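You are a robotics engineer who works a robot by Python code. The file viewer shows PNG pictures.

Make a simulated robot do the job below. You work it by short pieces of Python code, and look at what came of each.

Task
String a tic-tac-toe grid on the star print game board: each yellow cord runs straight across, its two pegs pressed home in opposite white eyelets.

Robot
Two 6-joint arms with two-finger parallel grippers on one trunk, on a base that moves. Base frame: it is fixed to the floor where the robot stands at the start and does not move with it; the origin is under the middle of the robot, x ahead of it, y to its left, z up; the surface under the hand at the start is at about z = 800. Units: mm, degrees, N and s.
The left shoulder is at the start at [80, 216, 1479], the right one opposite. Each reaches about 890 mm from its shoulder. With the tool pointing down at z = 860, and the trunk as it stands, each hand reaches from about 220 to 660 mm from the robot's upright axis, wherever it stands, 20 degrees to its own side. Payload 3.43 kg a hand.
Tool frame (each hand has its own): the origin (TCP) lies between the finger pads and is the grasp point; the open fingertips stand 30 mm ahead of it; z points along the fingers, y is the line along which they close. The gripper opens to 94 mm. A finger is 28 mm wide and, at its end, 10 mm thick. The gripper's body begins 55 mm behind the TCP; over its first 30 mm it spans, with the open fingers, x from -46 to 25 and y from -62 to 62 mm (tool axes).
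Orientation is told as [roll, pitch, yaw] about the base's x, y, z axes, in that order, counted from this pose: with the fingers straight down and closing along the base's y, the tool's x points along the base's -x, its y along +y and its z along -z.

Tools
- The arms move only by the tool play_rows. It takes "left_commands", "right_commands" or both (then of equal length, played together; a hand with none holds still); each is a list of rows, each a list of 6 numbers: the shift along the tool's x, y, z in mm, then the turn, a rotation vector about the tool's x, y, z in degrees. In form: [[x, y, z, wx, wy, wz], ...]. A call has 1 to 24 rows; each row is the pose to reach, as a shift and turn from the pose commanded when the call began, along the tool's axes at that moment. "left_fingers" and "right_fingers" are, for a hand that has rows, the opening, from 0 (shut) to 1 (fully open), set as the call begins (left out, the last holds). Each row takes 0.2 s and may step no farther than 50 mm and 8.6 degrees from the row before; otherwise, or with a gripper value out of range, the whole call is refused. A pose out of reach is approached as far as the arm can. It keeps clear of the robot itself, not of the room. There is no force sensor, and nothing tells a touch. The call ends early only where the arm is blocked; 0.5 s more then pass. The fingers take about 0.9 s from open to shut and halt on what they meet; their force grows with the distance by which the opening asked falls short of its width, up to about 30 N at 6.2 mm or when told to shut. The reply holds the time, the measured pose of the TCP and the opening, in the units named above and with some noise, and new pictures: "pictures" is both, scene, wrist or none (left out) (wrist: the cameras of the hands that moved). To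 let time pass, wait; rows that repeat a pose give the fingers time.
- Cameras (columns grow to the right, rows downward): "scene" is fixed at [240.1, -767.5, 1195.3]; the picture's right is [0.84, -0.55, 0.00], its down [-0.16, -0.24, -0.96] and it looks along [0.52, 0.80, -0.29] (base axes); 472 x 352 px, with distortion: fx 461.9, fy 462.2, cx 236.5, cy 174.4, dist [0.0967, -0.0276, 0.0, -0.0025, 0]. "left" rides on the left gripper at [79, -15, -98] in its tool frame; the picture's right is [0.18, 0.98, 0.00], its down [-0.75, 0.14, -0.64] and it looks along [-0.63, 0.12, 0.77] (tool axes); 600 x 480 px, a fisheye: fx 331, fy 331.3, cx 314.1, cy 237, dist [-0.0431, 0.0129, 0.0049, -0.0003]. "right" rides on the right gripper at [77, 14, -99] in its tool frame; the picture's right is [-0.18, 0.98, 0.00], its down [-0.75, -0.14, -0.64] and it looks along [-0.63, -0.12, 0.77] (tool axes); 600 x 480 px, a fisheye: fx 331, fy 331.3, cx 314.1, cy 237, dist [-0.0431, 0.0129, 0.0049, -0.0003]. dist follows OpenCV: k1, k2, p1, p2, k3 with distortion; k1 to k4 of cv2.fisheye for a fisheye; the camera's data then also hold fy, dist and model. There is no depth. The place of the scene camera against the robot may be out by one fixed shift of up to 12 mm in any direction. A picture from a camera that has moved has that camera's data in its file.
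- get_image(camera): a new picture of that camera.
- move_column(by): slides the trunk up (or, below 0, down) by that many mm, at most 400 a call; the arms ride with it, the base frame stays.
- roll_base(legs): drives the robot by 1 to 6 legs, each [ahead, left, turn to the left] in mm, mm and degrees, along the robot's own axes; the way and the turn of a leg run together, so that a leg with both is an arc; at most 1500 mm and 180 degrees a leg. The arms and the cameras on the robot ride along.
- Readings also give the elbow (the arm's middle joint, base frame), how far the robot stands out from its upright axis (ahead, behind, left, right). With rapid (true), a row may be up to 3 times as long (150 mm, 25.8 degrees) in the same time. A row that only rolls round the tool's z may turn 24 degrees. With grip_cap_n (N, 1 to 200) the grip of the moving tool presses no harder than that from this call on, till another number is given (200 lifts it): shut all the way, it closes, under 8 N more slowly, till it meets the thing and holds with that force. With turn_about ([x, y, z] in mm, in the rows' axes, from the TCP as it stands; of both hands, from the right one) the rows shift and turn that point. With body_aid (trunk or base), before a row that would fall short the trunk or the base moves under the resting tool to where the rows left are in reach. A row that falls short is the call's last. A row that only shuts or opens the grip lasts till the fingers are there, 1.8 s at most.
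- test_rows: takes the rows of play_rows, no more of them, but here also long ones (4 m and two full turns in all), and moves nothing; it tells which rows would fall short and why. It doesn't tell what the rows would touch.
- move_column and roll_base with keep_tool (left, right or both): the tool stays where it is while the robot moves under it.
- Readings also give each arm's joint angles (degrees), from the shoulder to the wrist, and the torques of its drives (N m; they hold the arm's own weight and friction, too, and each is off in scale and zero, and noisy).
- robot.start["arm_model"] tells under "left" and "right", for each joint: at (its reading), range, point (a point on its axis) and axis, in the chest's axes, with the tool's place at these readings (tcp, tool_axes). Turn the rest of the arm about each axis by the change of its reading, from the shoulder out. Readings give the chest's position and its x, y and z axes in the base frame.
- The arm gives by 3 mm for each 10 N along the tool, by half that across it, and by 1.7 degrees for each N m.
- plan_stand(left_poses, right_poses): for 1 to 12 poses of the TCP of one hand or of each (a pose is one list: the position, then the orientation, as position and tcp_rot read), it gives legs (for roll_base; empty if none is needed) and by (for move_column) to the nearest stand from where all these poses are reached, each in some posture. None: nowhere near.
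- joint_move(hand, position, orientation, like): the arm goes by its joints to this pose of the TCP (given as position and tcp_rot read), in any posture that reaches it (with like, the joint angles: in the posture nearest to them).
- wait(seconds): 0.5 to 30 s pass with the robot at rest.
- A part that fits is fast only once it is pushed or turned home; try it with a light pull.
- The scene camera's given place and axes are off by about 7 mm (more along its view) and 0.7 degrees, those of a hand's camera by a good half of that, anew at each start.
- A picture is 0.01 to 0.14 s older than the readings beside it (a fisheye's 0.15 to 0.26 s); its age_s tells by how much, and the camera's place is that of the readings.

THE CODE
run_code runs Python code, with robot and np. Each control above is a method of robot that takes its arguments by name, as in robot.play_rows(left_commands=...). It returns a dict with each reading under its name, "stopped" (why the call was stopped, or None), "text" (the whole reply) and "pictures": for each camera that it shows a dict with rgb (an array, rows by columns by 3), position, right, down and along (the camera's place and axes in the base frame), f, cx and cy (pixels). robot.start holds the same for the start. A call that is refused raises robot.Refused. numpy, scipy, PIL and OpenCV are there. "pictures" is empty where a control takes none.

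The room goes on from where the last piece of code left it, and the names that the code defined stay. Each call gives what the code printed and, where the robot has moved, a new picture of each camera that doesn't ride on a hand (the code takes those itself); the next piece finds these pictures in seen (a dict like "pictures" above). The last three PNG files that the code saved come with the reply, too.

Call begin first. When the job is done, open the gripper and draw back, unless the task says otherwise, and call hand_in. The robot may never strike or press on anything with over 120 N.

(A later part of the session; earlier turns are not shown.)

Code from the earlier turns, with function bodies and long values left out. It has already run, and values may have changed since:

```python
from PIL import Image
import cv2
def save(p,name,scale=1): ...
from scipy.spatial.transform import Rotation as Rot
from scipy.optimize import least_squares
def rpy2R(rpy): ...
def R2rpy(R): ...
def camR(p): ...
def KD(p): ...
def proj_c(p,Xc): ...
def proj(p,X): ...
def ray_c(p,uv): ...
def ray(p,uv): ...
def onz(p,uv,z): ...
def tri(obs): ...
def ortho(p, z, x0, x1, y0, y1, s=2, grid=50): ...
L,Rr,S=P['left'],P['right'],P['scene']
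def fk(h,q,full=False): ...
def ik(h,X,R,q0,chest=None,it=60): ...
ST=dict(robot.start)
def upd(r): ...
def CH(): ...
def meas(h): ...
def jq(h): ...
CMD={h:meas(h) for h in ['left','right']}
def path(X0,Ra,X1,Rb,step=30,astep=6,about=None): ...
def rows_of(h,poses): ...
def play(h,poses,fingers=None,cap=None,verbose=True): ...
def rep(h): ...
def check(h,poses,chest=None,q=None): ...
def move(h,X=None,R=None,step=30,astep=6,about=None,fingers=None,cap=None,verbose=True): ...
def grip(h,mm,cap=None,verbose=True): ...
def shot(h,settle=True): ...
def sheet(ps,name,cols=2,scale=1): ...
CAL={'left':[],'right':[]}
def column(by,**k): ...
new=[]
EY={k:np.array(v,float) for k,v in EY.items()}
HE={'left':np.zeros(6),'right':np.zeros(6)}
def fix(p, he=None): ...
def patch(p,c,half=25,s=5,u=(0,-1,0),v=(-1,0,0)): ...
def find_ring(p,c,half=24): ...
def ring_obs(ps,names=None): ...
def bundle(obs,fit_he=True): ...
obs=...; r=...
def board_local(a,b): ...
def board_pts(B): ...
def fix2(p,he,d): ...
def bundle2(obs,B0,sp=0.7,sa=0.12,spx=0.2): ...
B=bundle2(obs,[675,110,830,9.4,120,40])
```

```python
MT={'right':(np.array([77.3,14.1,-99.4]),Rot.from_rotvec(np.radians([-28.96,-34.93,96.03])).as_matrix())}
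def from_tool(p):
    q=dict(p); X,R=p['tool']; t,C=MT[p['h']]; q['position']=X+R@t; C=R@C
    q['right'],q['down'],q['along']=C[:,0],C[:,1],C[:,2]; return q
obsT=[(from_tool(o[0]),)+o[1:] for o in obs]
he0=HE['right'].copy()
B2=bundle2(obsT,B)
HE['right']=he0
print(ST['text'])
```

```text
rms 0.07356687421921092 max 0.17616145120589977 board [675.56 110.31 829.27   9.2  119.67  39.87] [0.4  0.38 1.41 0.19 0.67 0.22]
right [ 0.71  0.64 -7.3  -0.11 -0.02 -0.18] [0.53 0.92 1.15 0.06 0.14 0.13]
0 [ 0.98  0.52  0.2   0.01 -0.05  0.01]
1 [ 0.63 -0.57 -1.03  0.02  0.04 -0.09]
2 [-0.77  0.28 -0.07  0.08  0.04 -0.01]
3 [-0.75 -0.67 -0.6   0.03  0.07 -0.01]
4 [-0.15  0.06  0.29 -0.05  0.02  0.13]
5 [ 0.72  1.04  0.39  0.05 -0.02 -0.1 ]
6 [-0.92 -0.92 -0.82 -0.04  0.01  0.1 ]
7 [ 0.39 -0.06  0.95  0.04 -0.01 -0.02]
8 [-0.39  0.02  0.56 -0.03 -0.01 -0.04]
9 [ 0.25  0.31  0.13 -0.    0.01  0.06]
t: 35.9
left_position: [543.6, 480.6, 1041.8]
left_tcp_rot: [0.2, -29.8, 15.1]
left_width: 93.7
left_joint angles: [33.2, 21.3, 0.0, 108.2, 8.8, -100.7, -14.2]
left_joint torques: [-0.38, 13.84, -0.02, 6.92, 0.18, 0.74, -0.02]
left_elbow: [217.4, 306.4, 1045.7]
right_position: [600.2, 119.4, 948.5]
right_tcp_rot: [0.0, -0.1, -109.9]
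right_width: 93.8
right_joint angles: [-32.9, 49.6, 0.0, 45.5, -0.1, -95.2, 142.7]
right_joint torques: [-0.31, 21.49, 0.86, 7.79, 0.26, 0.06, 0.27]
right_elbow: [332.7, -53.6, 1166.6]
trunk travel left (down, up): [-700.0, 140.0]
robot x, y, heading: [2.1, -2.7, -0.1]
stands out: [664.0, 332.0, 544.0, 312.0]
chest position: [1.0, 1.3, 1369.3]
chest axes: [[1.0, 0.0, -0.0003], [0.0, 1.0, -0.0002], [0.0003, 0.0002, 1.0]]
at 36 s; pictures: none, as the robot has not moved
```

```python
tg=[([560,60,960],[0,0,0]),([650,90,980],[0,-30,0]),([600,40,940],[0,-20,30]),([600,120,940],[0,-20,-30]),([640,60,940],[0,5,0]),([640,60,930],[0,0,60]),([630,-10,940],[0,0,100]),([620,0,950],[0,-15,90]),([620,100,940],[0,0,-60]),([600,120,950],[0,0,-110])]
for p,(X,r) in zip(CAL['right'],tg): p['cmd']=(np.array(X,float),rpy2R(r))
def from_cmd(p):
    q=dict(p); q['tool']=p['cmd']; return from_tool(q)
obsC=[(from_cmd(o[0]),)+o[1:] for o in obs]
B3=bundle2(obsC,B)
```

```text
rms 0.08097221601365029 max 0.1897007000571307 board [676.23 110.09 829.08   9.06 119.81  39.93] [0.4  0.38 1.42 0.19 0.67 0.23]
right [ 1.31  0.14 -6.82 -0.15 -0.14 -0.04] [0.54 0.92 1.15 0.06 0.14 0.13]
0 [-0.13 -0.18  0.58  0.01 -0.02  0.05]
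1 [ 0.18  0.56 -0.03  0.14 -0.05 -0.04]
2 [-0.59  0.31  0.55 -0.08  0.03 -0.09]
3 [-0.66 -0.41  0.95 -0.03  0.03 -0.05]
4 [-0.27 -0.78 -0.34  0.03  0.09 -0.12]
5 [ 0.65 -0.15  0.3  -0.01  0.01  0.1 ]
6 [-0.1   0.72 -0.52  0.08  0.05 -0.12]
7 [-0.12 -0.19 -0.26  0.03  0.   -0.05]
8 [ 0.11  0.21 -0.74  0.01  0.05  0.17]
9 [ 0.94 -0.1  -0.49 -0.02  0.04  0.18]
at 36 s; pictures: none, as the robot has not moved
```

```python
B=np.array([676.1,110.1,829.4,9.1,120,40]); EY=board_pts(B); HE['right']=np.array([1.0,0.6,-7.0,-0.14,-0.1,-0.1])
move('right',[620,-150,940],rpy2R([0,0,-60]))
move('right',[640,-185,880],rpy2R([0,0,-60])); c1=shot('right')
move('right',[660,-150,880],rpy2R([0,0,10])); c2=shot('right')
move('left',[330,480,950],rpy2R([0,-10,-70])); l1=shot('left')
sheet([c1,c2],'a.png',scale=1.5); save(l1,'b.png',1.5)
```

```text
right t 38.4 pos [ 618.5 -150.5  939.9] rpy [0.2, 0.0, -59.8] err [-1.5 -0.5 -0.1] aerr [ 0.1  -0.17  0.2 ] w 93.8 q [  -7   33   74    0 -107   67]
right t 39.6 pos [ 638.3 -184.6  878.2] rpy [0.2, 0.0, -59.8] err [-1.7  0.4 -1.8] aerr [ 0.1  -0.17  0.2 ] w 93.8 q [ -3  35  59   0 -94  63]
right t 42.9 pos [ 660.1 -149.4  878.4] rpy [-0.1, 0.2, 9.9] err [ 0.1  0.6 -1.6] aerr [-0.13  0.18 -0.1 ] w 93.8 q [ -6  41  48   0 -90  -3]
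Traceback (most recent call last):
  File "code10", line 6, in <module>
    move('left',[330,480,950],rpy2R([0,-10,-70])); l1=shot('left')
    ~~~~^^^^^^^^^^^^^^^^^^^^^^^^^^^^^^^^^^^^^^^^^
  File "code4", line 36, in move
    if e>1: raise RuntimeError(f'own IK says out of reach {e:.1f} {q}')
            ^^^^^^^^^^^^^^^^^^^^^^^^^^^^^^^^^^^^^^^^^^^^^^^^^^^^^^^^^^^
RuntimeError: own IK says out of reach 61.4 [  51.48    8.8     0.    113.72   10.73 -115.   -115.33]
at 43 s; pictures: scene
```

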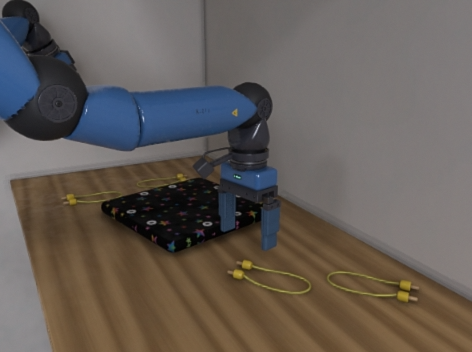

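```python
def Ry(a): return Rot.from_euler('y',a,degrees=True).as_matrix()
def Rx(a): return Rot.from_euler('x',a,degrees=True).as_matrix()
def Rz(a): return Rot.from_euler('z',a,degrees=True).as_matrix()
for X,R in [([330,560,920],Rx(15)@rpy2R([0,0,-60])),([330,560,920],Rx(25)@rpy2R([0,0,-70]))]:
    q,e=check('left',path(*CMD['left'],np.array(X,float),R)); print(q,e)
    if e<1:
        move('left',X,R); l1=shot('left'); save(l1,'b.png',1.5); break
sheet([c1,c2],'a.png',scale=1.5)
```

```text
[  49.34    6.91    0.    108.7   -10.   -103.92 -112.75] 0.0014025845676548935
left t 46.6 pos [330.9 561.1 921.9] rpy [7.3, 13.0, -59.3] err [0.9 1.1 1.9] aerr [-0.12  0.3  -0.09] w 93.7 q [  49    8  108  -10 -104 -113]
at 47 s; pictures: scene, b.png, a.png
```

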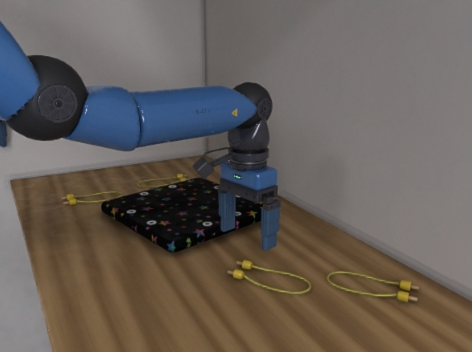

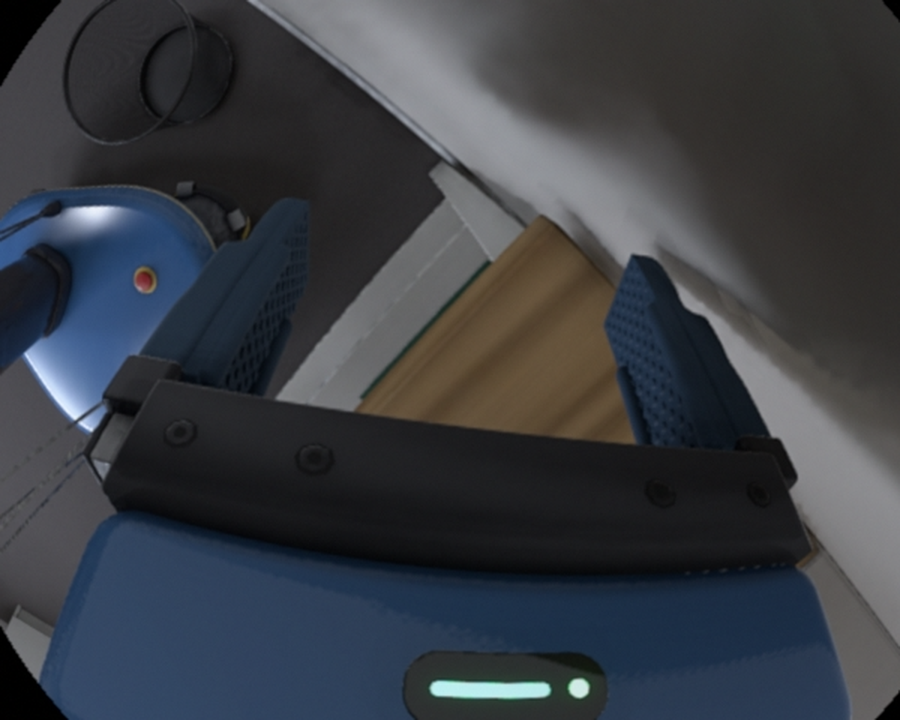

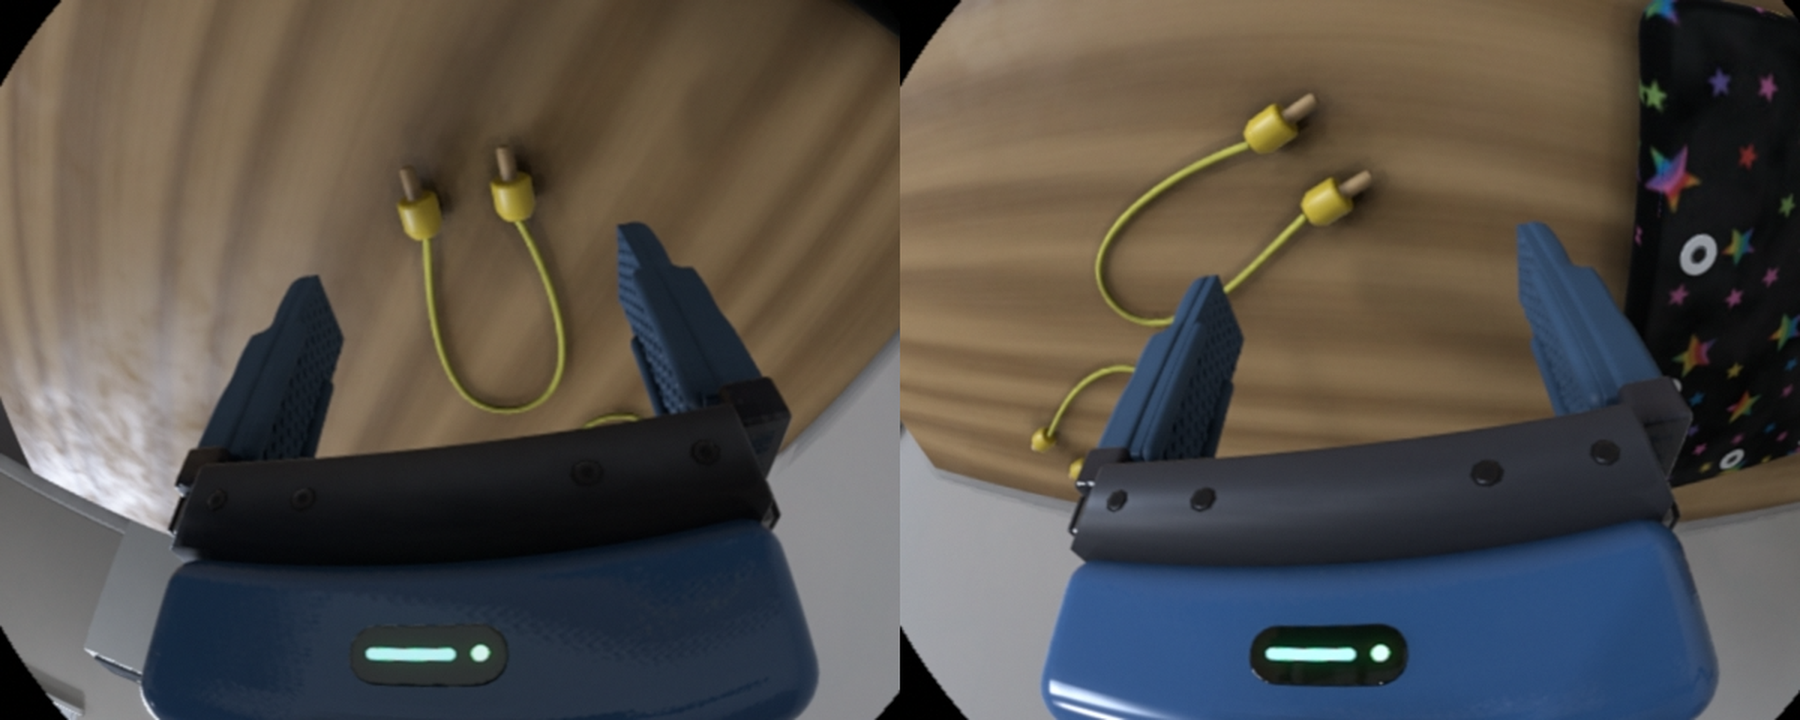

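```python
g=lambda q,s=1.5:(np.array(q,float)+.5)/s-.5
print('cam',l1['position'])
print('table corner',onz(l1,g((541,214)),800),'edge',onz(l1,g((360,408)),800),'side',onz(l1,g((615,285)),800))
print('leg foot',onz(l1,g((430,176)),0),onz(l1,g((442,162)),0))
print('wall foot',onz(l1,g((250,2)),0),onz(l1,g((440,160)),0))
for z in (100,200,300): print(z,'shelf edge',onz(l1,g((278,398)),z),onz(l1,g((446,200)),z),'base front',onz(l1,g((217,247)),z),onz(l1,g((250,225)),z))
print('from L0: corner',onz(L,g((1120,60),2),800),onz(L,g((1040,3),2),800),onz(L,g((945,420),2),800))
print('scene corners',[onz(S,g(q,2),800) for q in [(22,361),(105,702),(414,312),(942,601)]])
a=patch(fix(c1),[635,-175,808],40,8)[0]; b=patch(fix(c2),[635,-175,808],40,8)[0]
sheet([a,b],'a.png')
sheet([cv2.resize(c1['rgb'][85:175,250:370],None,fx=7,fy=7,interpolation=cv2.INTER_CUBIC),cv2.resize(c2['rgb'][55:160,215:325],None,fx=7,fy=7,interpolation=cv2.INTER_CUBIC)],'b.png')
```

```text
cam [ 279.3  595.  1031.5]
table corner [367.38 603.4  800.  ] edge [358.19 461.3  800.  ] side [426.89 601.59 800.  ]
leg foot [428.86 547.05   0.  ] [429.82 585.6    0.  ]
wall foot [-117.58  636.03    0.  ] [423.84 586.41   0.  ]
100 shelf edge [427.99 -28.03 100.  ] [467.79 533.39 100.  ] base front [146.2  201.05 100.  ] [183.   277.19 100.  ]
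200 shelf edge [412.03  38.86 200.  ] [447.55 540.01 200.  ] base front [160.49 243.34 200.  ] [193.34 311.31 200.  ]
300 shelf edge [396.06 105.74 300.  ] [427.32 546.62 300.  ] base front [174.78 285.63 300.  ] [203.68 345.42 300.  ]
from L0: corner [377.07 592.48 800.  ] [372.67 529.38 800.  ] [637.7  574.28 800.  ]
scene corners [array([395.57, 609.71, 800.  ]), array([ 324.1 , -204.32,  800.  ]), array([979.11, 552.52, 800.  ]), array([ 887.57, -429.77,  800.  ])]
at 47 s; pictures: a.png, b.png
```

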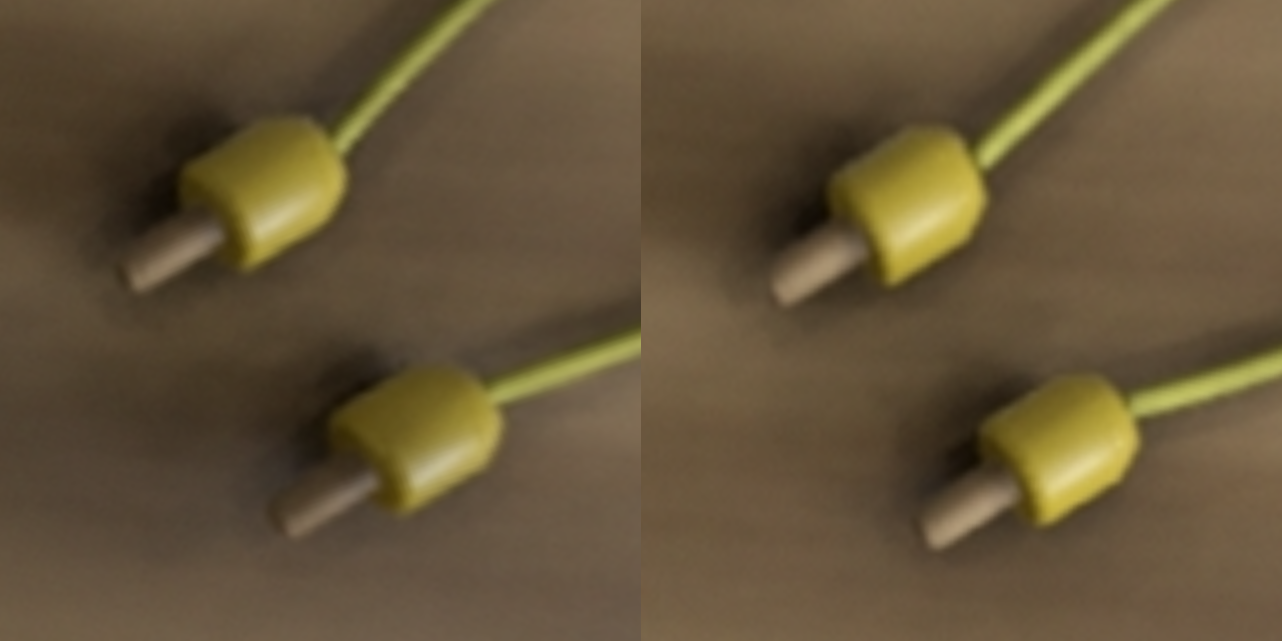

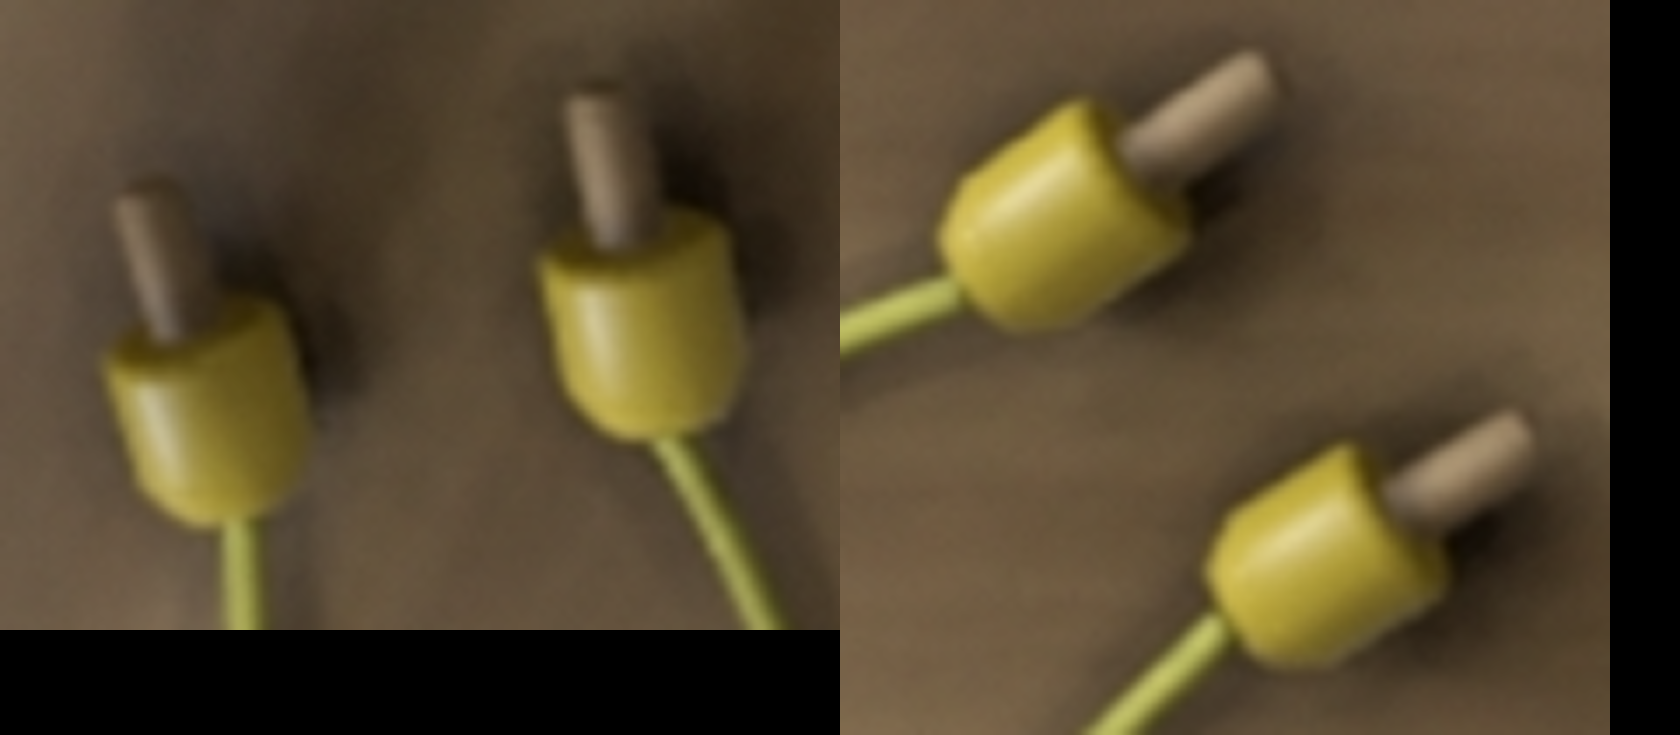

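```python
print(ST['left_joint torques'])
move('left',[340,440,905],Rx(0)@rpy2R([0,0,-60]),step=20)
print(ST['left_joint torques'])
move('left',[340,300,895],Rx(15)@rpy2R([0,0,-75])); l2=shot('left')
save(l2,'a.png',2); print(l2['position'],ST['left_elbow'],ST['stands out'])
```

```text
[-0.38, 11.18, 0.1, 7.23, -0.18, 0.33, 0.04]
Traceback (most recent call last):
  File "code13", line 3, in <module>
    move('left',[340,440,905],Rx(0)@rpy2R([0,0,-60]),step=20)
    ~~~~^^^^^^^^^^^^^^^^^^^^^^^^^^^^^^^^^^^^^^^^^^^^^^^^^^^^^
  File "code4", line 36, in move
    if e>1: raise RuntimeError(f'own IK says out of reach {e:.1f} {q}')
            ^^^^^^^^^^^^^^^^^^^^^^^^^^^^^^^^^^^^^^^^^^^^^^^^^^^^^^^^^^^
RuntimeError: own IK says out of reach 1.9 [  40.72    0.41    0.    114.96   -0.   -115.   -100.72]
at 47 s; pictures: none, as the robot has not moved
```

```python
move('left',[350,450,915],step=20)
move('left',[370,300,900],Ry(-8)@Rx(10)@rpy2R([0,0,-70])); l2=shot('left')
save(l2,'a.png',2); print(l2['position'],ST['left_elbow'],ST['stands out'])
```

```text
left t 48.7 pos [352.  450.4 916.3] rpy [7.4, 13.1, -59.3] err [2.  0.4 1.3] aerr [ 0.01  0.27 -0.12] w 93.7 q [  34   -2  118  -13 -108  -99]
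left t 50.4 pos [372.  298.4 899.5] rpy [10.8, 6.9, -68.6] err [ 2.  -1.6 -0.5] aerr [0.26 0.32 0.09] w 93.7 q [  10  -12  125   -9 -104  -82]
[ 314.9  350.5 1001.6] [41.6, 208.2, 1010.0] [709.0, 332.0, 373.0, 304.0]
at 51 s; pictures: scene, a.png
```

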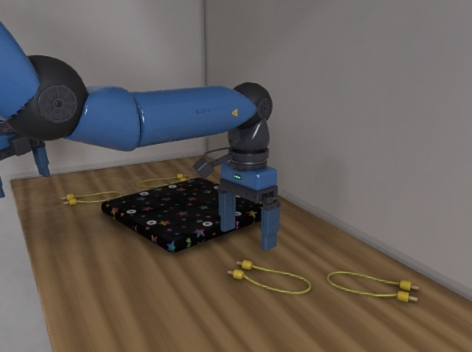

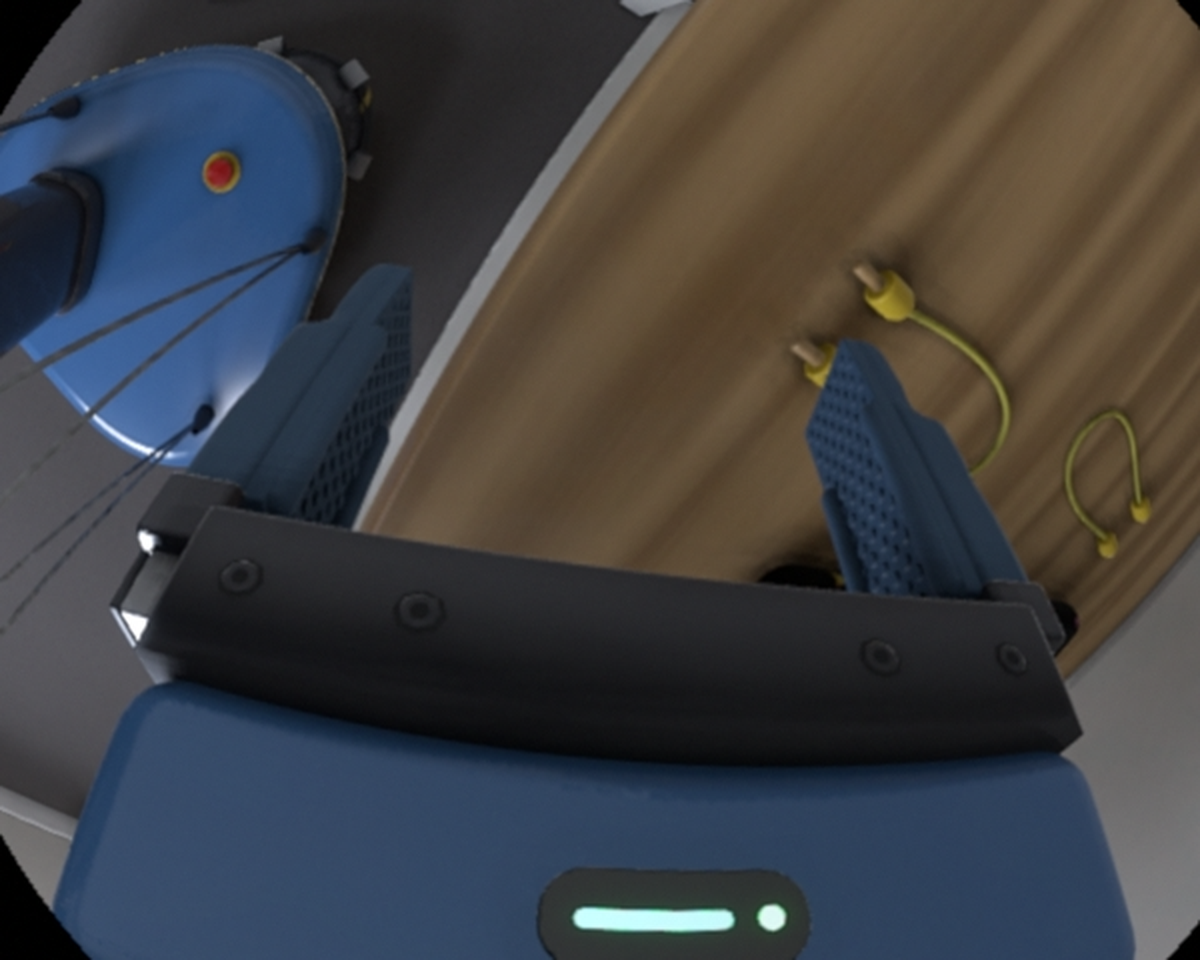

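```python
for z in (0,100,200,300): print(z,[onz(l2,g(q,2),z) for q in [(345,160),(310,315),(370,100),(368,165)]],'shelf',[onz(l2,g(q,2),z) for q in [(655,18),(420,372)]])
print('table edge',[onz(l2,g(q,2),800) for q in [(693,3),(520,240),(362,528)]])
print('foot',tri([(l1,g((430,176))),(l2,g((620,2),2))]))
print('estop',tri([(l1,g((144,280))),(l2,g((220,171),2))]))
print('wheel',tri([(l1,g((248,225))),(l2,g((369,97),2))]))
print('wall foot on table, right cam',[onz(fix(CAL['right'][1]),np.array(q),800) for q in [(5,236),(330,188),(585,165)]])
f1=lambda q:np.array([250,85])+(np.array(q)+.5)/7-.5
f2=lambda q:np.array([215,55])+(np.array(q)-[840,0]+.5)/7-.5
for a,b in [((150,192),(1262,68)),((600,92),(1522,425))]:
    print(tri([(fix(c1),f1(a)),(fix(c2),f2(b))]))
```

```text
0 [array([175.11, 156.58,   0.  ]), array([216.27, -98.06,   0.  ]), array([170.58, 254.4 ,   0.  ]), array([211.9 , 162.34,   0.  ])] shelf [array([480.09, 554.02,   0.  ]), array([ 427.02, -122.48,    0.  ])]
100 [array([189.06, 175.95, 100.  ]), array([226.11, -53.28, 100.  ]), array([184.99, 263.99, 100.  ]), array([222.18, 181.12, 100.  ])] shelf [array([463.6, 533.7, 100. ]), array([415.82, -75.26, 100.  ])]
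200 [array([203.02, 195.31, 200.  ]), array([235.96,  -8.49, 200.  ]), array([199.4 , 273.59, 200.  ]), array([232.47, 199.91, 200.  ])] shelf [array([447.1 , 513.38, 200.  ]), array([404.63, -28.03, 200.  ])]
300 [array([216.98, 214.67, 300.  ]), array([245.81,  36.29, 300.  ]), array([213.81, 283.18, 300.  ]), array([242.75, 218.69, 300.  ])] shelf [array([430.61, 493.06, 300.  ]), array([393.43,  19.19, 300.  ])]
table edge [array([355.27, 402.28, 800.  ]), array([347.8 , 309.75, 800.  ]), array([339.55, 184.11, 800.  ])]
foot (array([424.67, 547.23,   8.39]), [0.95, 1.05])
estop (array([ 78.27, 151.11, 280.04]), [0.28, 0.37])
wheel (array([176.81, 264.53,  69.84]), [0.19, 0.16])
wall foot on table, right cam [array([ 862.24, -617.55,  800.  ]), array([953.91,  83.2 , 800.  ]), array([975.13, 567.36, 800.  ])]
(array([ 609.63, -172.28,  800.29]), [1.06, 1.11])
(array([ 641.66, -152.54,  798.86]), [0.91, 0.88])
at 51 s; pictures: none, as the robot has not moved
```

```python
move('right',[620,-200,900],rpy2R([0,-20,30]))
move('right',[615,-190,870],rpy2R([0,-40,30])); c3=shot('right')
move('right',[640,-130,880],rpy2R([0,-30,-20])); c4=shot('right')
def crop(p,X,half=45,s=7):
    uv=proj(fix(p),X) if len(X)==3 else np.array(X,float); 
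    M=np.array([[s,0,-(uv[0]-half)*s],[0,s,-(uv[1]-half)*s]],float)
    return cv2.warpAffine(p['rgb'],M,(2*half*s,2*half*s),flags=cv2.INTER_CUBIC),M
sheet([c3,c4],'a.png'); sheet([crop(c,[632,-175,803],55,7)[0] for c in (c3,c4)],'b.png')
```

```text
right t 52.4 pos [ 620.9 -198.8  898.5] rpy [-0.1, -20.0, 30.0] err [ 0.9  1.2 -1.5] aerr [-0.08 -0.05 -0.03] w 93.8 q [  2  21  84  10 -88 -31]
right t 53.5 pos [ 615.2 -190.4  868.3] rpy [0.0, -40.2, 30.0] err [ 0.2 -0.4 -1.7] aerr [ 0.1  -0.17 -0.  ] w 93.8 q [  6  10  87  24 -65 -40]
right t 56.3 pos [ 639.5 -129.7  879.6] rpy [-0.1, -30.3, -20.0] err [-0.5  0.3 -0.4] aerr [-0.18 -0.25 -0.05] w 93.8 q [-15  20  79 -17 -74  36]
at 57 s; pictures: scene, a.png, b.png
```

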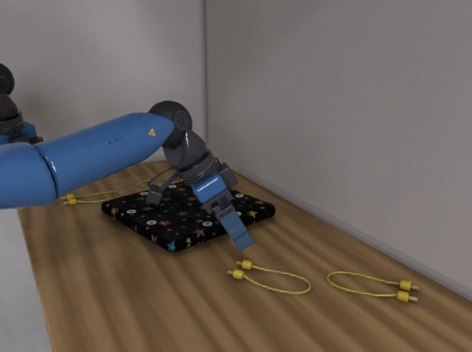

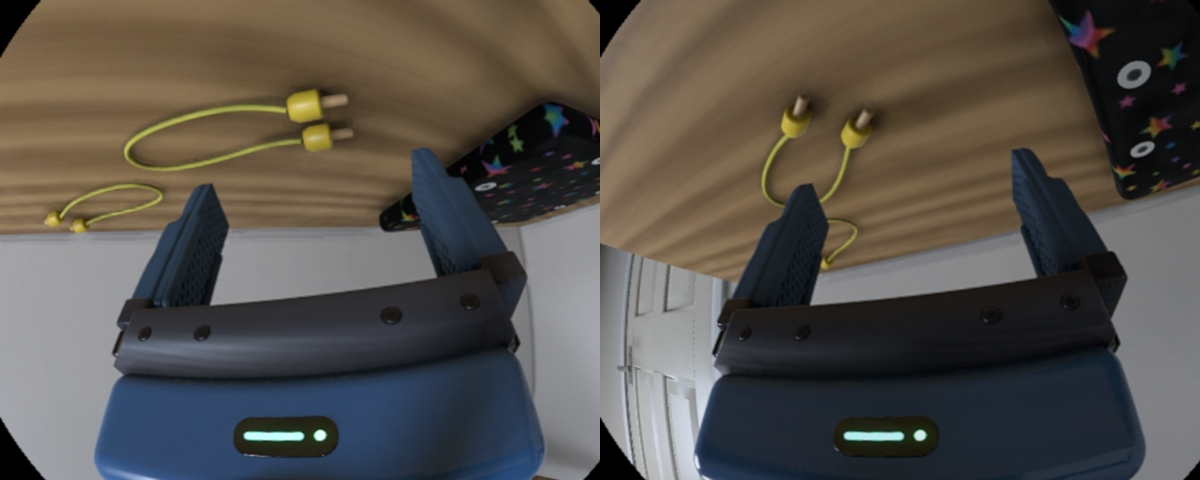

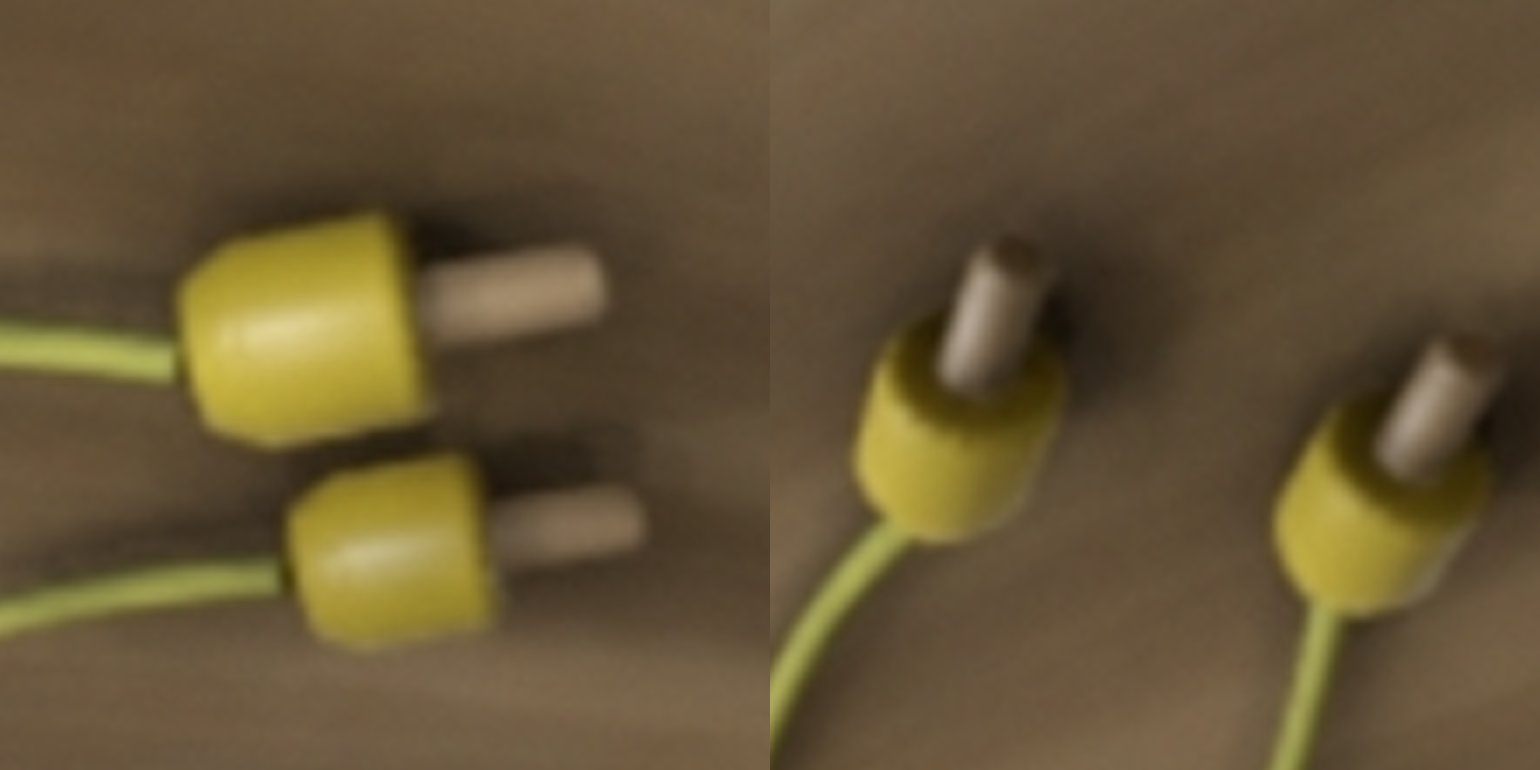

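```python
from scipy.spatial import ConvexHull
from scipy.ndimage import map_coordinates, gaussian_filter
PG=dict(Rh=7.5,Lh=15.,Rp=3.,Lp=14.)
def perp(a):
    u=np.cross(a,[0.3,0.2,0.93]) if abs(a@np.array([0.3,0.2,0.93]))<0.85 else np.cross(a,[1,0,0]); u/=np.linalg.norm(u); return u,np.cross(a,u)
def prof(G): return ([(0,G['Rh']-0.4),(-0.5,G['Rh']),(-G['Lh']+3,G['Rh']),(-G['Lh'],G['Rh']-2.3)],[(0,G['Rp']),(G['Lp']-0.6,G['Rp']),(G['Lp'],G['Rp']-0.6)])
PH=np.linspace(0,2*np.pi,48,endpoint=False)
def peg_pts(O,a,G,part):
    u,v=perp(a); c=np.cos(PH)[:,None]*u+np.sin(PH)[:,None]*v
    return np.concatenate([O+s*a+r*c for s,r in prof(G)[part]])
def hull(q,O,a,G,part):
    uv=proj(q,peg_pts(O,a,G,part)); return uv[ConvexHull(uv).vertices]
def resample(H,d=1.2):
    Hc=np.vstack([H,H[:1]]); l=np.r_[0,np.cumsum(np.linalg.norm(np.diff(Hc,axis=0),axis=1))]
    f=lambda t:np.c_[np.interp(t%l[-1],l,Hc[:,0]),np.interp(t%l[-1],l,Hc[:,1])]
    t=np.arange(0,l[-1],d); Pp=f(t); T=f(t+0.7)-f(t-0.7); T/=np.linalg.norm(T,axis=1)[:,None]; N=np.c_[T[:,1],-T[:,0]]
    if ((Pp-H.mean(0))*N).sum()<0: N=-N
    return Pp,N
def inside(H,pts,m=0):
    c=H.astype(np.float32).reshape(-1,1,2); return np.array([cv2.pointPolygonTest(c,(float(x),float(y)),True)>-m for x,y in pts])
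def chans(p):
    if '_ch' not in p:
        im=p['rgb'].astype(float); p['_ch']=(gaussian_filter((im[...,0]+im[...,1])/2-im[...,2]*1.0,0.5),gaussian_filter(im.mean(2),0.5))
    return p['_ch']
def edges(p,q,O,a,G,rng,parts=(0,1)):
    out=[]; Hs=[hull(q,O,a,G,k) for k in (0,1)]; ch=chans(p)
    for k in parts:
        Pp,N=resample(Hs[k]); keep=~inside(Hs[1-k],Pp,1.5)
        if p.get('mask') is not None: keep&=~p['mask'](Pp)
        t=np.arange(-rng-0.5,rng+0.51,0.25)
        for pt,n in zip(Pp[keep],N[keep]):
            xy=pt+t[:,None]*n; v=map_coordinates(ch[k],[xy[:,1],xy[:,0]],order=3,prefilter=False,mode='nearest')
            gr=-(v[4:]-v[:-4]); i=np.argmax(gr)
            if 0<i<len(gr)-1 and gr[i]>(5 if k==0 else 4):
                den=gr[i-1]-2*gr[i]+gr[i+1]; o=0.5*(gr[i-1]-gr[i+1])/den if den<0 else 0
                out.append((k,pt+(t[i+2]+o*0.25)*n,n,min(gr[i]/12,1)))
    return out
def support_res(q,O,a,G,E):
    r=np.zeros(len(E))
    for k in (0,1):
        idx=[i for i,e in enumerate(E) if e[0]==k]
        if not idx: continue
        uv=proj(q,peg_pts(O,a,G,k)); Pp=np.array([E[i][1] for i in idx]); N=np.array([E[i][2] for i in idx]); w=np.array([E[i][3] for i in idx])
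        r[idx]=((uv@N.T).max(0)-(Pp*N).sum(1))*w
    return r
def fit_peg(ps,O,a,free_G=False,prior=None,rngs=(4,3,2,1.5),shift=0.0,parts=(0,1),cams=None,verbose=True):
    # prior(O,a)->residuals ; shift: sd (px) of a per-picture offset
    G=dict(PG); O=np.array(O,float); a=np.array(a,float)/np.linalg.norm(a); qs=cams or [fix(p) for p in ps]; sh=np.zeros((len(ps),2))
    def sq(q,d): q=dict(q); q['cx']=q['cx']+d[0]; q['cy']=q['cy']+d[1]; return q
    for rng in rngs:
        Es=[edges(p,sq(q,d),O,a,G,rng,parts) for p,q,d in zip(ps,qs,sh)]; u,v=perp(a)
        def un(x):
            aa=a+x[3]/20*u+x[4]/20*v; g=dict(zip(G,np.array(list(G.values()))+x[5:9])) if free_G else G
            return O+x[:3],aa/np.linalg.norm(aa),g,(sh+x[9:].reshape(-1,2) if shift else sh)
        def f(x):
            o,aa,g,s=un(x); r=[support_res(sq(q,d),o,aa,g,E) for q,E,d in zip(qs,Es,s)]
            if prior: r.append(np.array(prior(o,aa),float))
            if shift: r.append(s.ravel()*0.5/shift)
            r.append(x*0.01); return np.concatenate(r)
        s=least_squares(f,np.zeros(9+2*len(ps)),loss='soft_l1',f_scale=0.4,diff_step=None); O,a,G,sh=un(s.x)
    n=sum(len(E) for E in Es)
    if verbose: print('peg O',O,'a',np.round(a,3).tolist(),'n',[len(E) for E in Es],'rms %.2f'%f(s.x)[:n].std(),({k:round(float(v),2) for k,v in G.items()} if free_G else ''),sh.ravel() if shift else '')
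    return O,a,G,[sq(q,d) for q,d in zip(qs,sh)]
def overlay(p,q,pegs=(),center=None,half=40,s=7,rings=(),pts=(),G=None):
    G=G or PG; c=proj(q,center if center is not None else pegs[0][0]); im,M=crop(p,c,half,s); im=im.copy()
    T=lambda uv:np.round((uv@M[:,:2].T+M[:,2])).astype(np.int32)
    for O,a in pegs:
        for k in (0,1): cv2.polylines(im,[T(hull(q,O,a,G,k))],True,(255,0,0),1)
    for c0 in rings:
        for r in (4,9.7): cv2.polylines(im,[T(proj(q,c0+r*np.c_[np.cos(PH),np.sin(PH),0*PH]))],True,(0,255,255),1)
    for X in pts: cv2.drawMarker(im,tuple(int(v) for v in T(proj(q,X))),(0,255,0),cv2.MARKER_CROSS,10,1)
    return im
a0=np.array([-0.5,0.86,0]); ims=[]
for tip in ([609.6,-172.3,801],[641.7,-152.5,801]):
    ps=[c1,c2,c3,c4]; O,a,G,qs=fit_peg(ps,np.array(tip)-14*a0,a0,True,rngs=(6,5,4,3,2,1.5),shift=1.0)
    ims+=[overlay(p,q,[(O,a)],G=G,half=38,s=6) for p,q in zip(ps,qs)]
sheet(ims,'a.png',cols=4)
```

```text
peg O [ 617.22 -184.62  802.08] a [-0.599, 0.792, 0.116] n [97, 109, 23, 71] rms 0.53 {'Rh': 7.69, 'Lh': 15.02, 'Rp': 1.36, 'Lp': 14.18} [-0.92 -0.43  2.4  -1.51 -9.22 -0.11  2.47  5.64]
peg O [ 648.48 -164.74  802.67] a [-0.59, 0.805, 0.065] n [91, 98, 36, 63] rms 0.47 {'Rh': 7.4, 'Lh': 14.54, 'Rp': 1.5, 'Lp': 14.13} [-0.07  0.25  1.51 -1.   -0.49 -8.04  2.1   5.27]
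at 57 s; pictures: a.png
```

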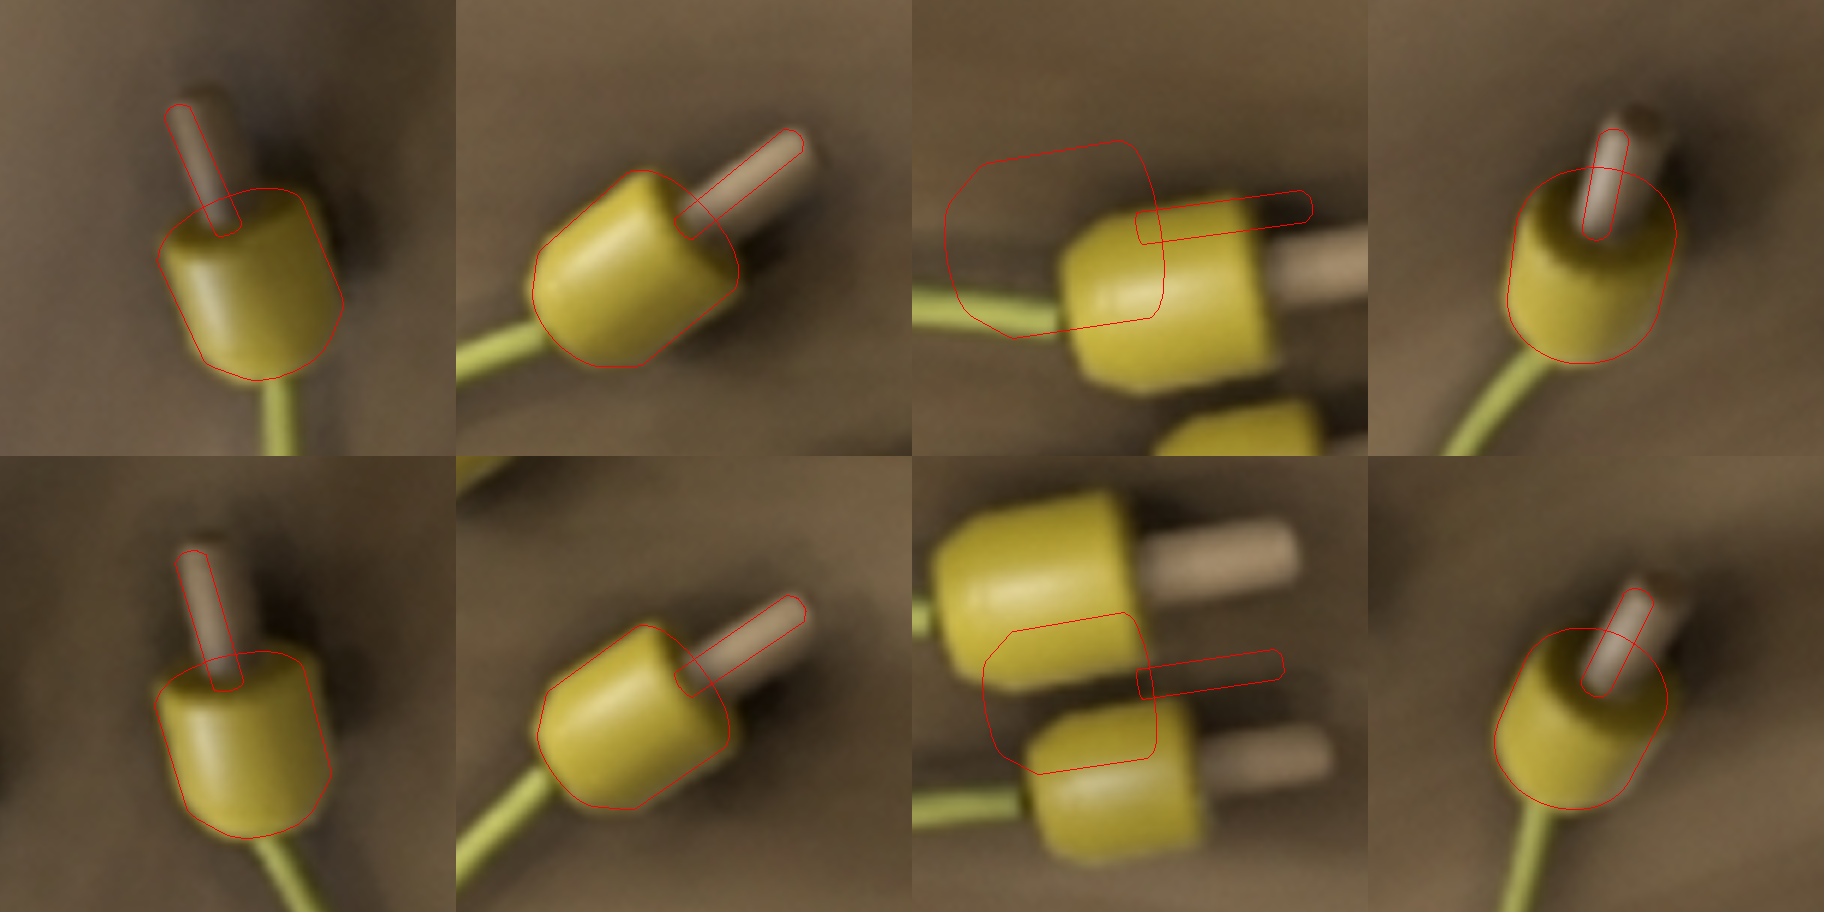

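```python
def chans(p):
    if '_ch2' not in p:
        im=p['rgb'].astype(float); p['_ch2']=(2*gaussian_filter(im[...,1]-0.40*im[...,0]-0.72*im[...,2],0.5),gaussian_filter(im.mean(2),0.5))
    return p['_ch2']
def heads(p,th=30,k=9):
    c=chans(p)[0]; m=(c>th).astype(np.uint8); m=cv2.morphologyEx(m,cv2.MORPH_OPEN,cv2.getStructuringElement(cv2.MORPH_ELLIPSE,(k,k)))
    n,lab,st,ce=cv2.connectedComponentsWithStats(m); return [(ce[i],st[i,4]) for i in range(1,n)]
for p in (c1,c2,c3,c4): print([(np.round(h[0],1).tolist(),int(h[1]),onz(fix(p),h[0],807).round(1).tolist()) for h in heads(p,k=13)])
ims=[]
for hc in ([621,-190,807],[652,-170,807]):
    ps=[c1,c2,c3,c4]; ob=[(fix(p),min(heads(p,k=13),key=lambda h:np.linalg.norm(h[0]-proj(fix(p),hc)))[0]) for p in ps]
    C,e=tri(ob); print(C,e)
    O,a,G,qs=fit_peg(ps,C+7*a0,a0,True,rngs=(5,4,3,2,1.5),shift=1.0,parts=(0,))
    ims+=[overlay(p,q,[(O,a)],G=G,half=38,s=6) for p,q in zip(ps,qs)]
sheet(ims,'a.png',cols=4)
```

```text
[([344.0, 134.5], 455, [653.5, -169.9, 807.0]), ([282.8, 145.6], 450, [622.6, -188.3, 807.0])]
[([244.4, 87.1], 675, [619.9, -188.5, 807.0]), ([281.7, 134.9], 668, [650.1, -169.7, 807.0]), ([95.0, 292.0], 167, [797.3, -378.7, 807.0])]
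[([303.8, 106.0], 993, [620.7, -186.5, 807.0]), ([320.8, 136.8], 424, [650.5, -164.8, 807.0]), ([54.9, 218.2], 201, [805.2, -380.6, 807.0]), ([79.8, 224.8], 170, [835.3, -361.3, 807.0])]
[([191.7, 125.8], 416, [623.3, -191.7, 807.0]), ([251.4, 136.2], 413, [654.1, -172.0, 807.0])]
[ 620.69 -187.88  808.77] [3.29, 2.12, 3.48, 2.87]
peg O [ 617.05 -180.6   807.02] a [-0.448, 0.89, -0.083] n [63, 68, 79, 65] rms 0.40 {'Rh': 7.09, 'Lh': 14.96, 'Rp': 3.0, 'Lp': 14.0} [ 0.16  0.76 -1.55 -1.69  0.82 -0.71  1.16  0.41]
[ 650.05 -168.28  809.77] [4.91, 2.58, 5.68, 2.12]
peg O [ 647.28 -161.72  807.21] a [-0.483, 0.872, -0.081] n [67, 67, 67, 56] rms 0.43 {'Rh': 7.01, 'Lh': 15.12, 'Rp': 3.0, 'Lp': 14.0} [ 0.37  0.52 -1.16 -2.1   1.19 -0.58  1.21  0.2 ]
at 57 s; pictures: a.png
```

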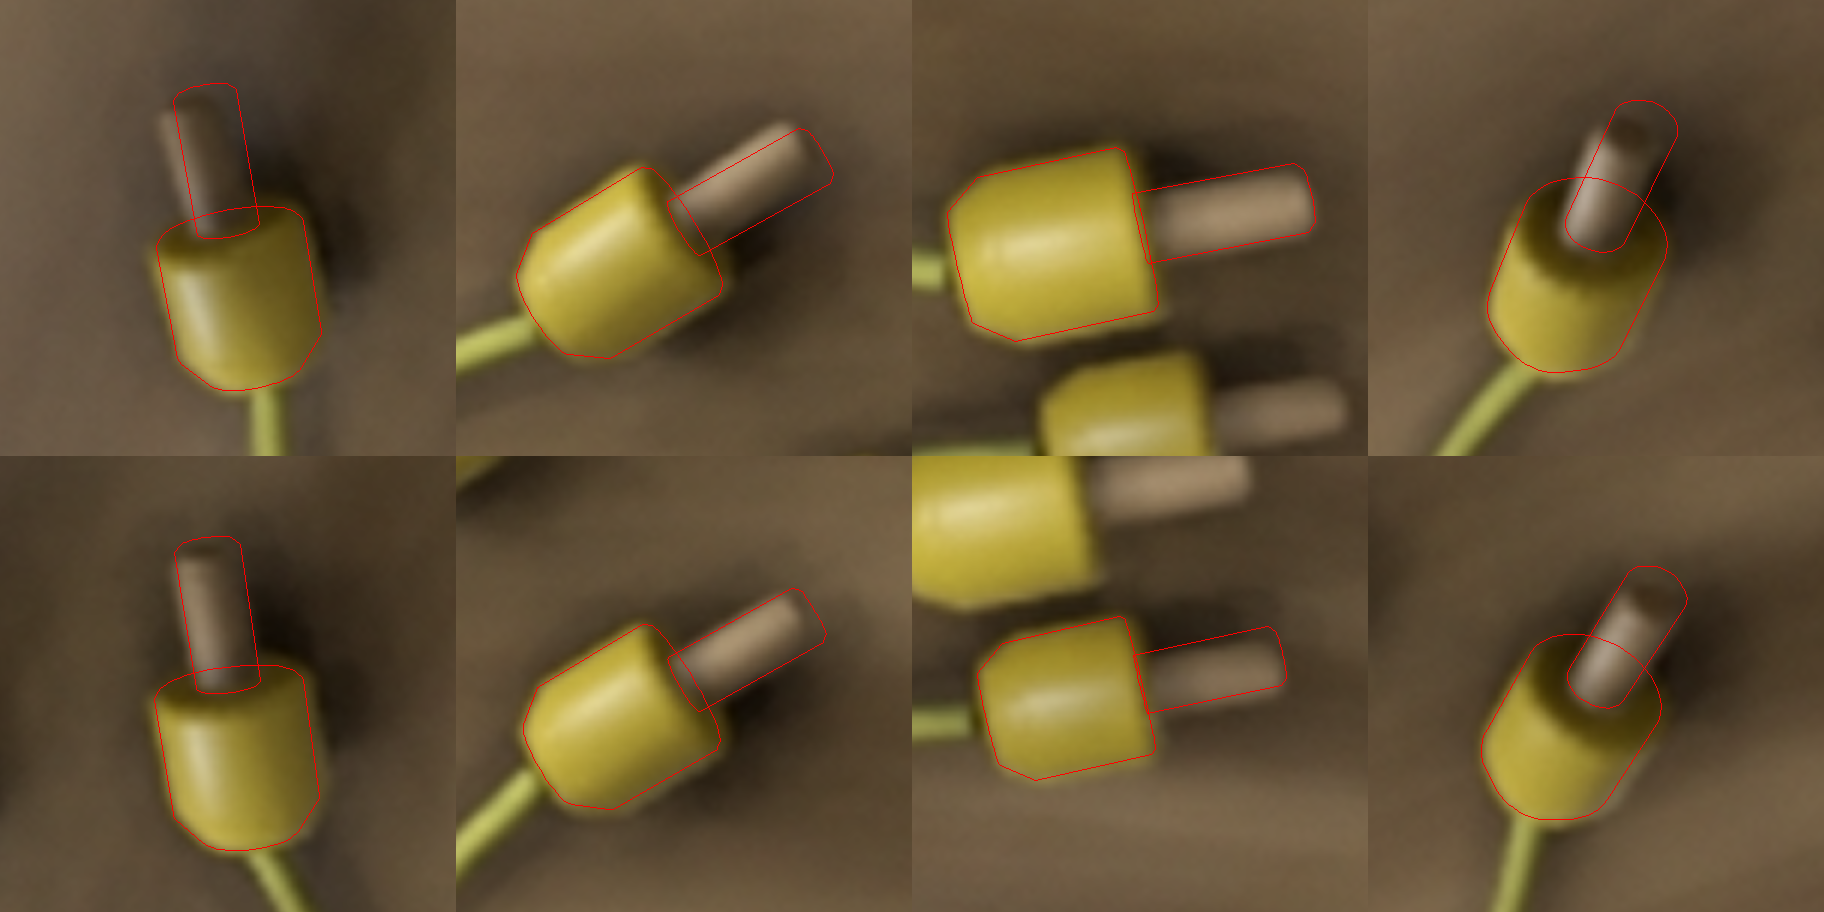

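```python
PG=dict(Rh=7.5,Lh=16.,Rp=2.9,Lp=13.)
move('right',[600,-120,930],rpy2R([0,-10,0]))
FG={'right':[]}
for w in (94,50,16):
    grip('right',w); FG['right'].append(shot('right'))
def toolcam(p):
    # camera in the tool frame, corrected
    q=dict(p); t,C=MT[p['h']]; q['position']=t; q['right'],q['down'],q['along']=C[:,0],C[:,1],C[:,2]; return fix(q)
def fing_overlay(p,s=5):
    q=toolcam(p); x0,y0,x1,y1=180,120,450,290
    im=cv2.resize((255*(p['rgb'][y0:y1,x0:x1]/255)**0.7).astype(np.uint8),None,fx=s,fy=s,interpolation=cv2.INTER_CUBIC)
    for sg in (-1,1):
        y=sg*p['w']/2
        for X in [(14,y,30),(-14,y,30),(14,y+sg*10,30)]:
            uv=(proj(q,X)-[x0,y0]+.5)*s-.5; cv2.drawMarker(im,(int(uv[0]),int(uv[1])),(255,0,0),cv2.MARKER_CROSS,9,1)
    return im
for p,n in zip(FG['right'],'abc'): Image.fromarray(fing_overlay(p)).save(n+'.png')
```

```text
right t 58.2 pos [ 596.7 -120.5  928.9] rpy [0.0, -9.9, 0.2] err [-3.3 -0.5 -1.1] aerr [-0.   0.1  0.2] w 93.8 q [ -11   24   87   -2 -101   10]
right t 58.6 pos [ 597.6 -120.7  928.9] rpy [0.0, -9.9, 0.1] err [-2.4 -0.7 -1.1] aerr [-0.   0.1  0.1] w 93.8 q [ -11   24   87   -2 -101   11]
right t 60.1 pos [ 597.9 -120.7  928.6] rpy [0.0, -9.9, -0.1] err [-2.1 -0.7 -1.4] aerr [ 0.   0.1 -0.1] w 50.3 q [ -11   24   86   -2 -101   11]
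right t 61.4 pos [ 598.1 -120.7  928.4] rpy [0.0, -9.9, -0.1] err [-1.9 -0.7 -1.6] aerr [ 0.   0.1 -0.1] w 16.3 q [ -11   24   86   -2 -101   11]
at 62 s; pictures: scene, a.png, b.png, c.png
```

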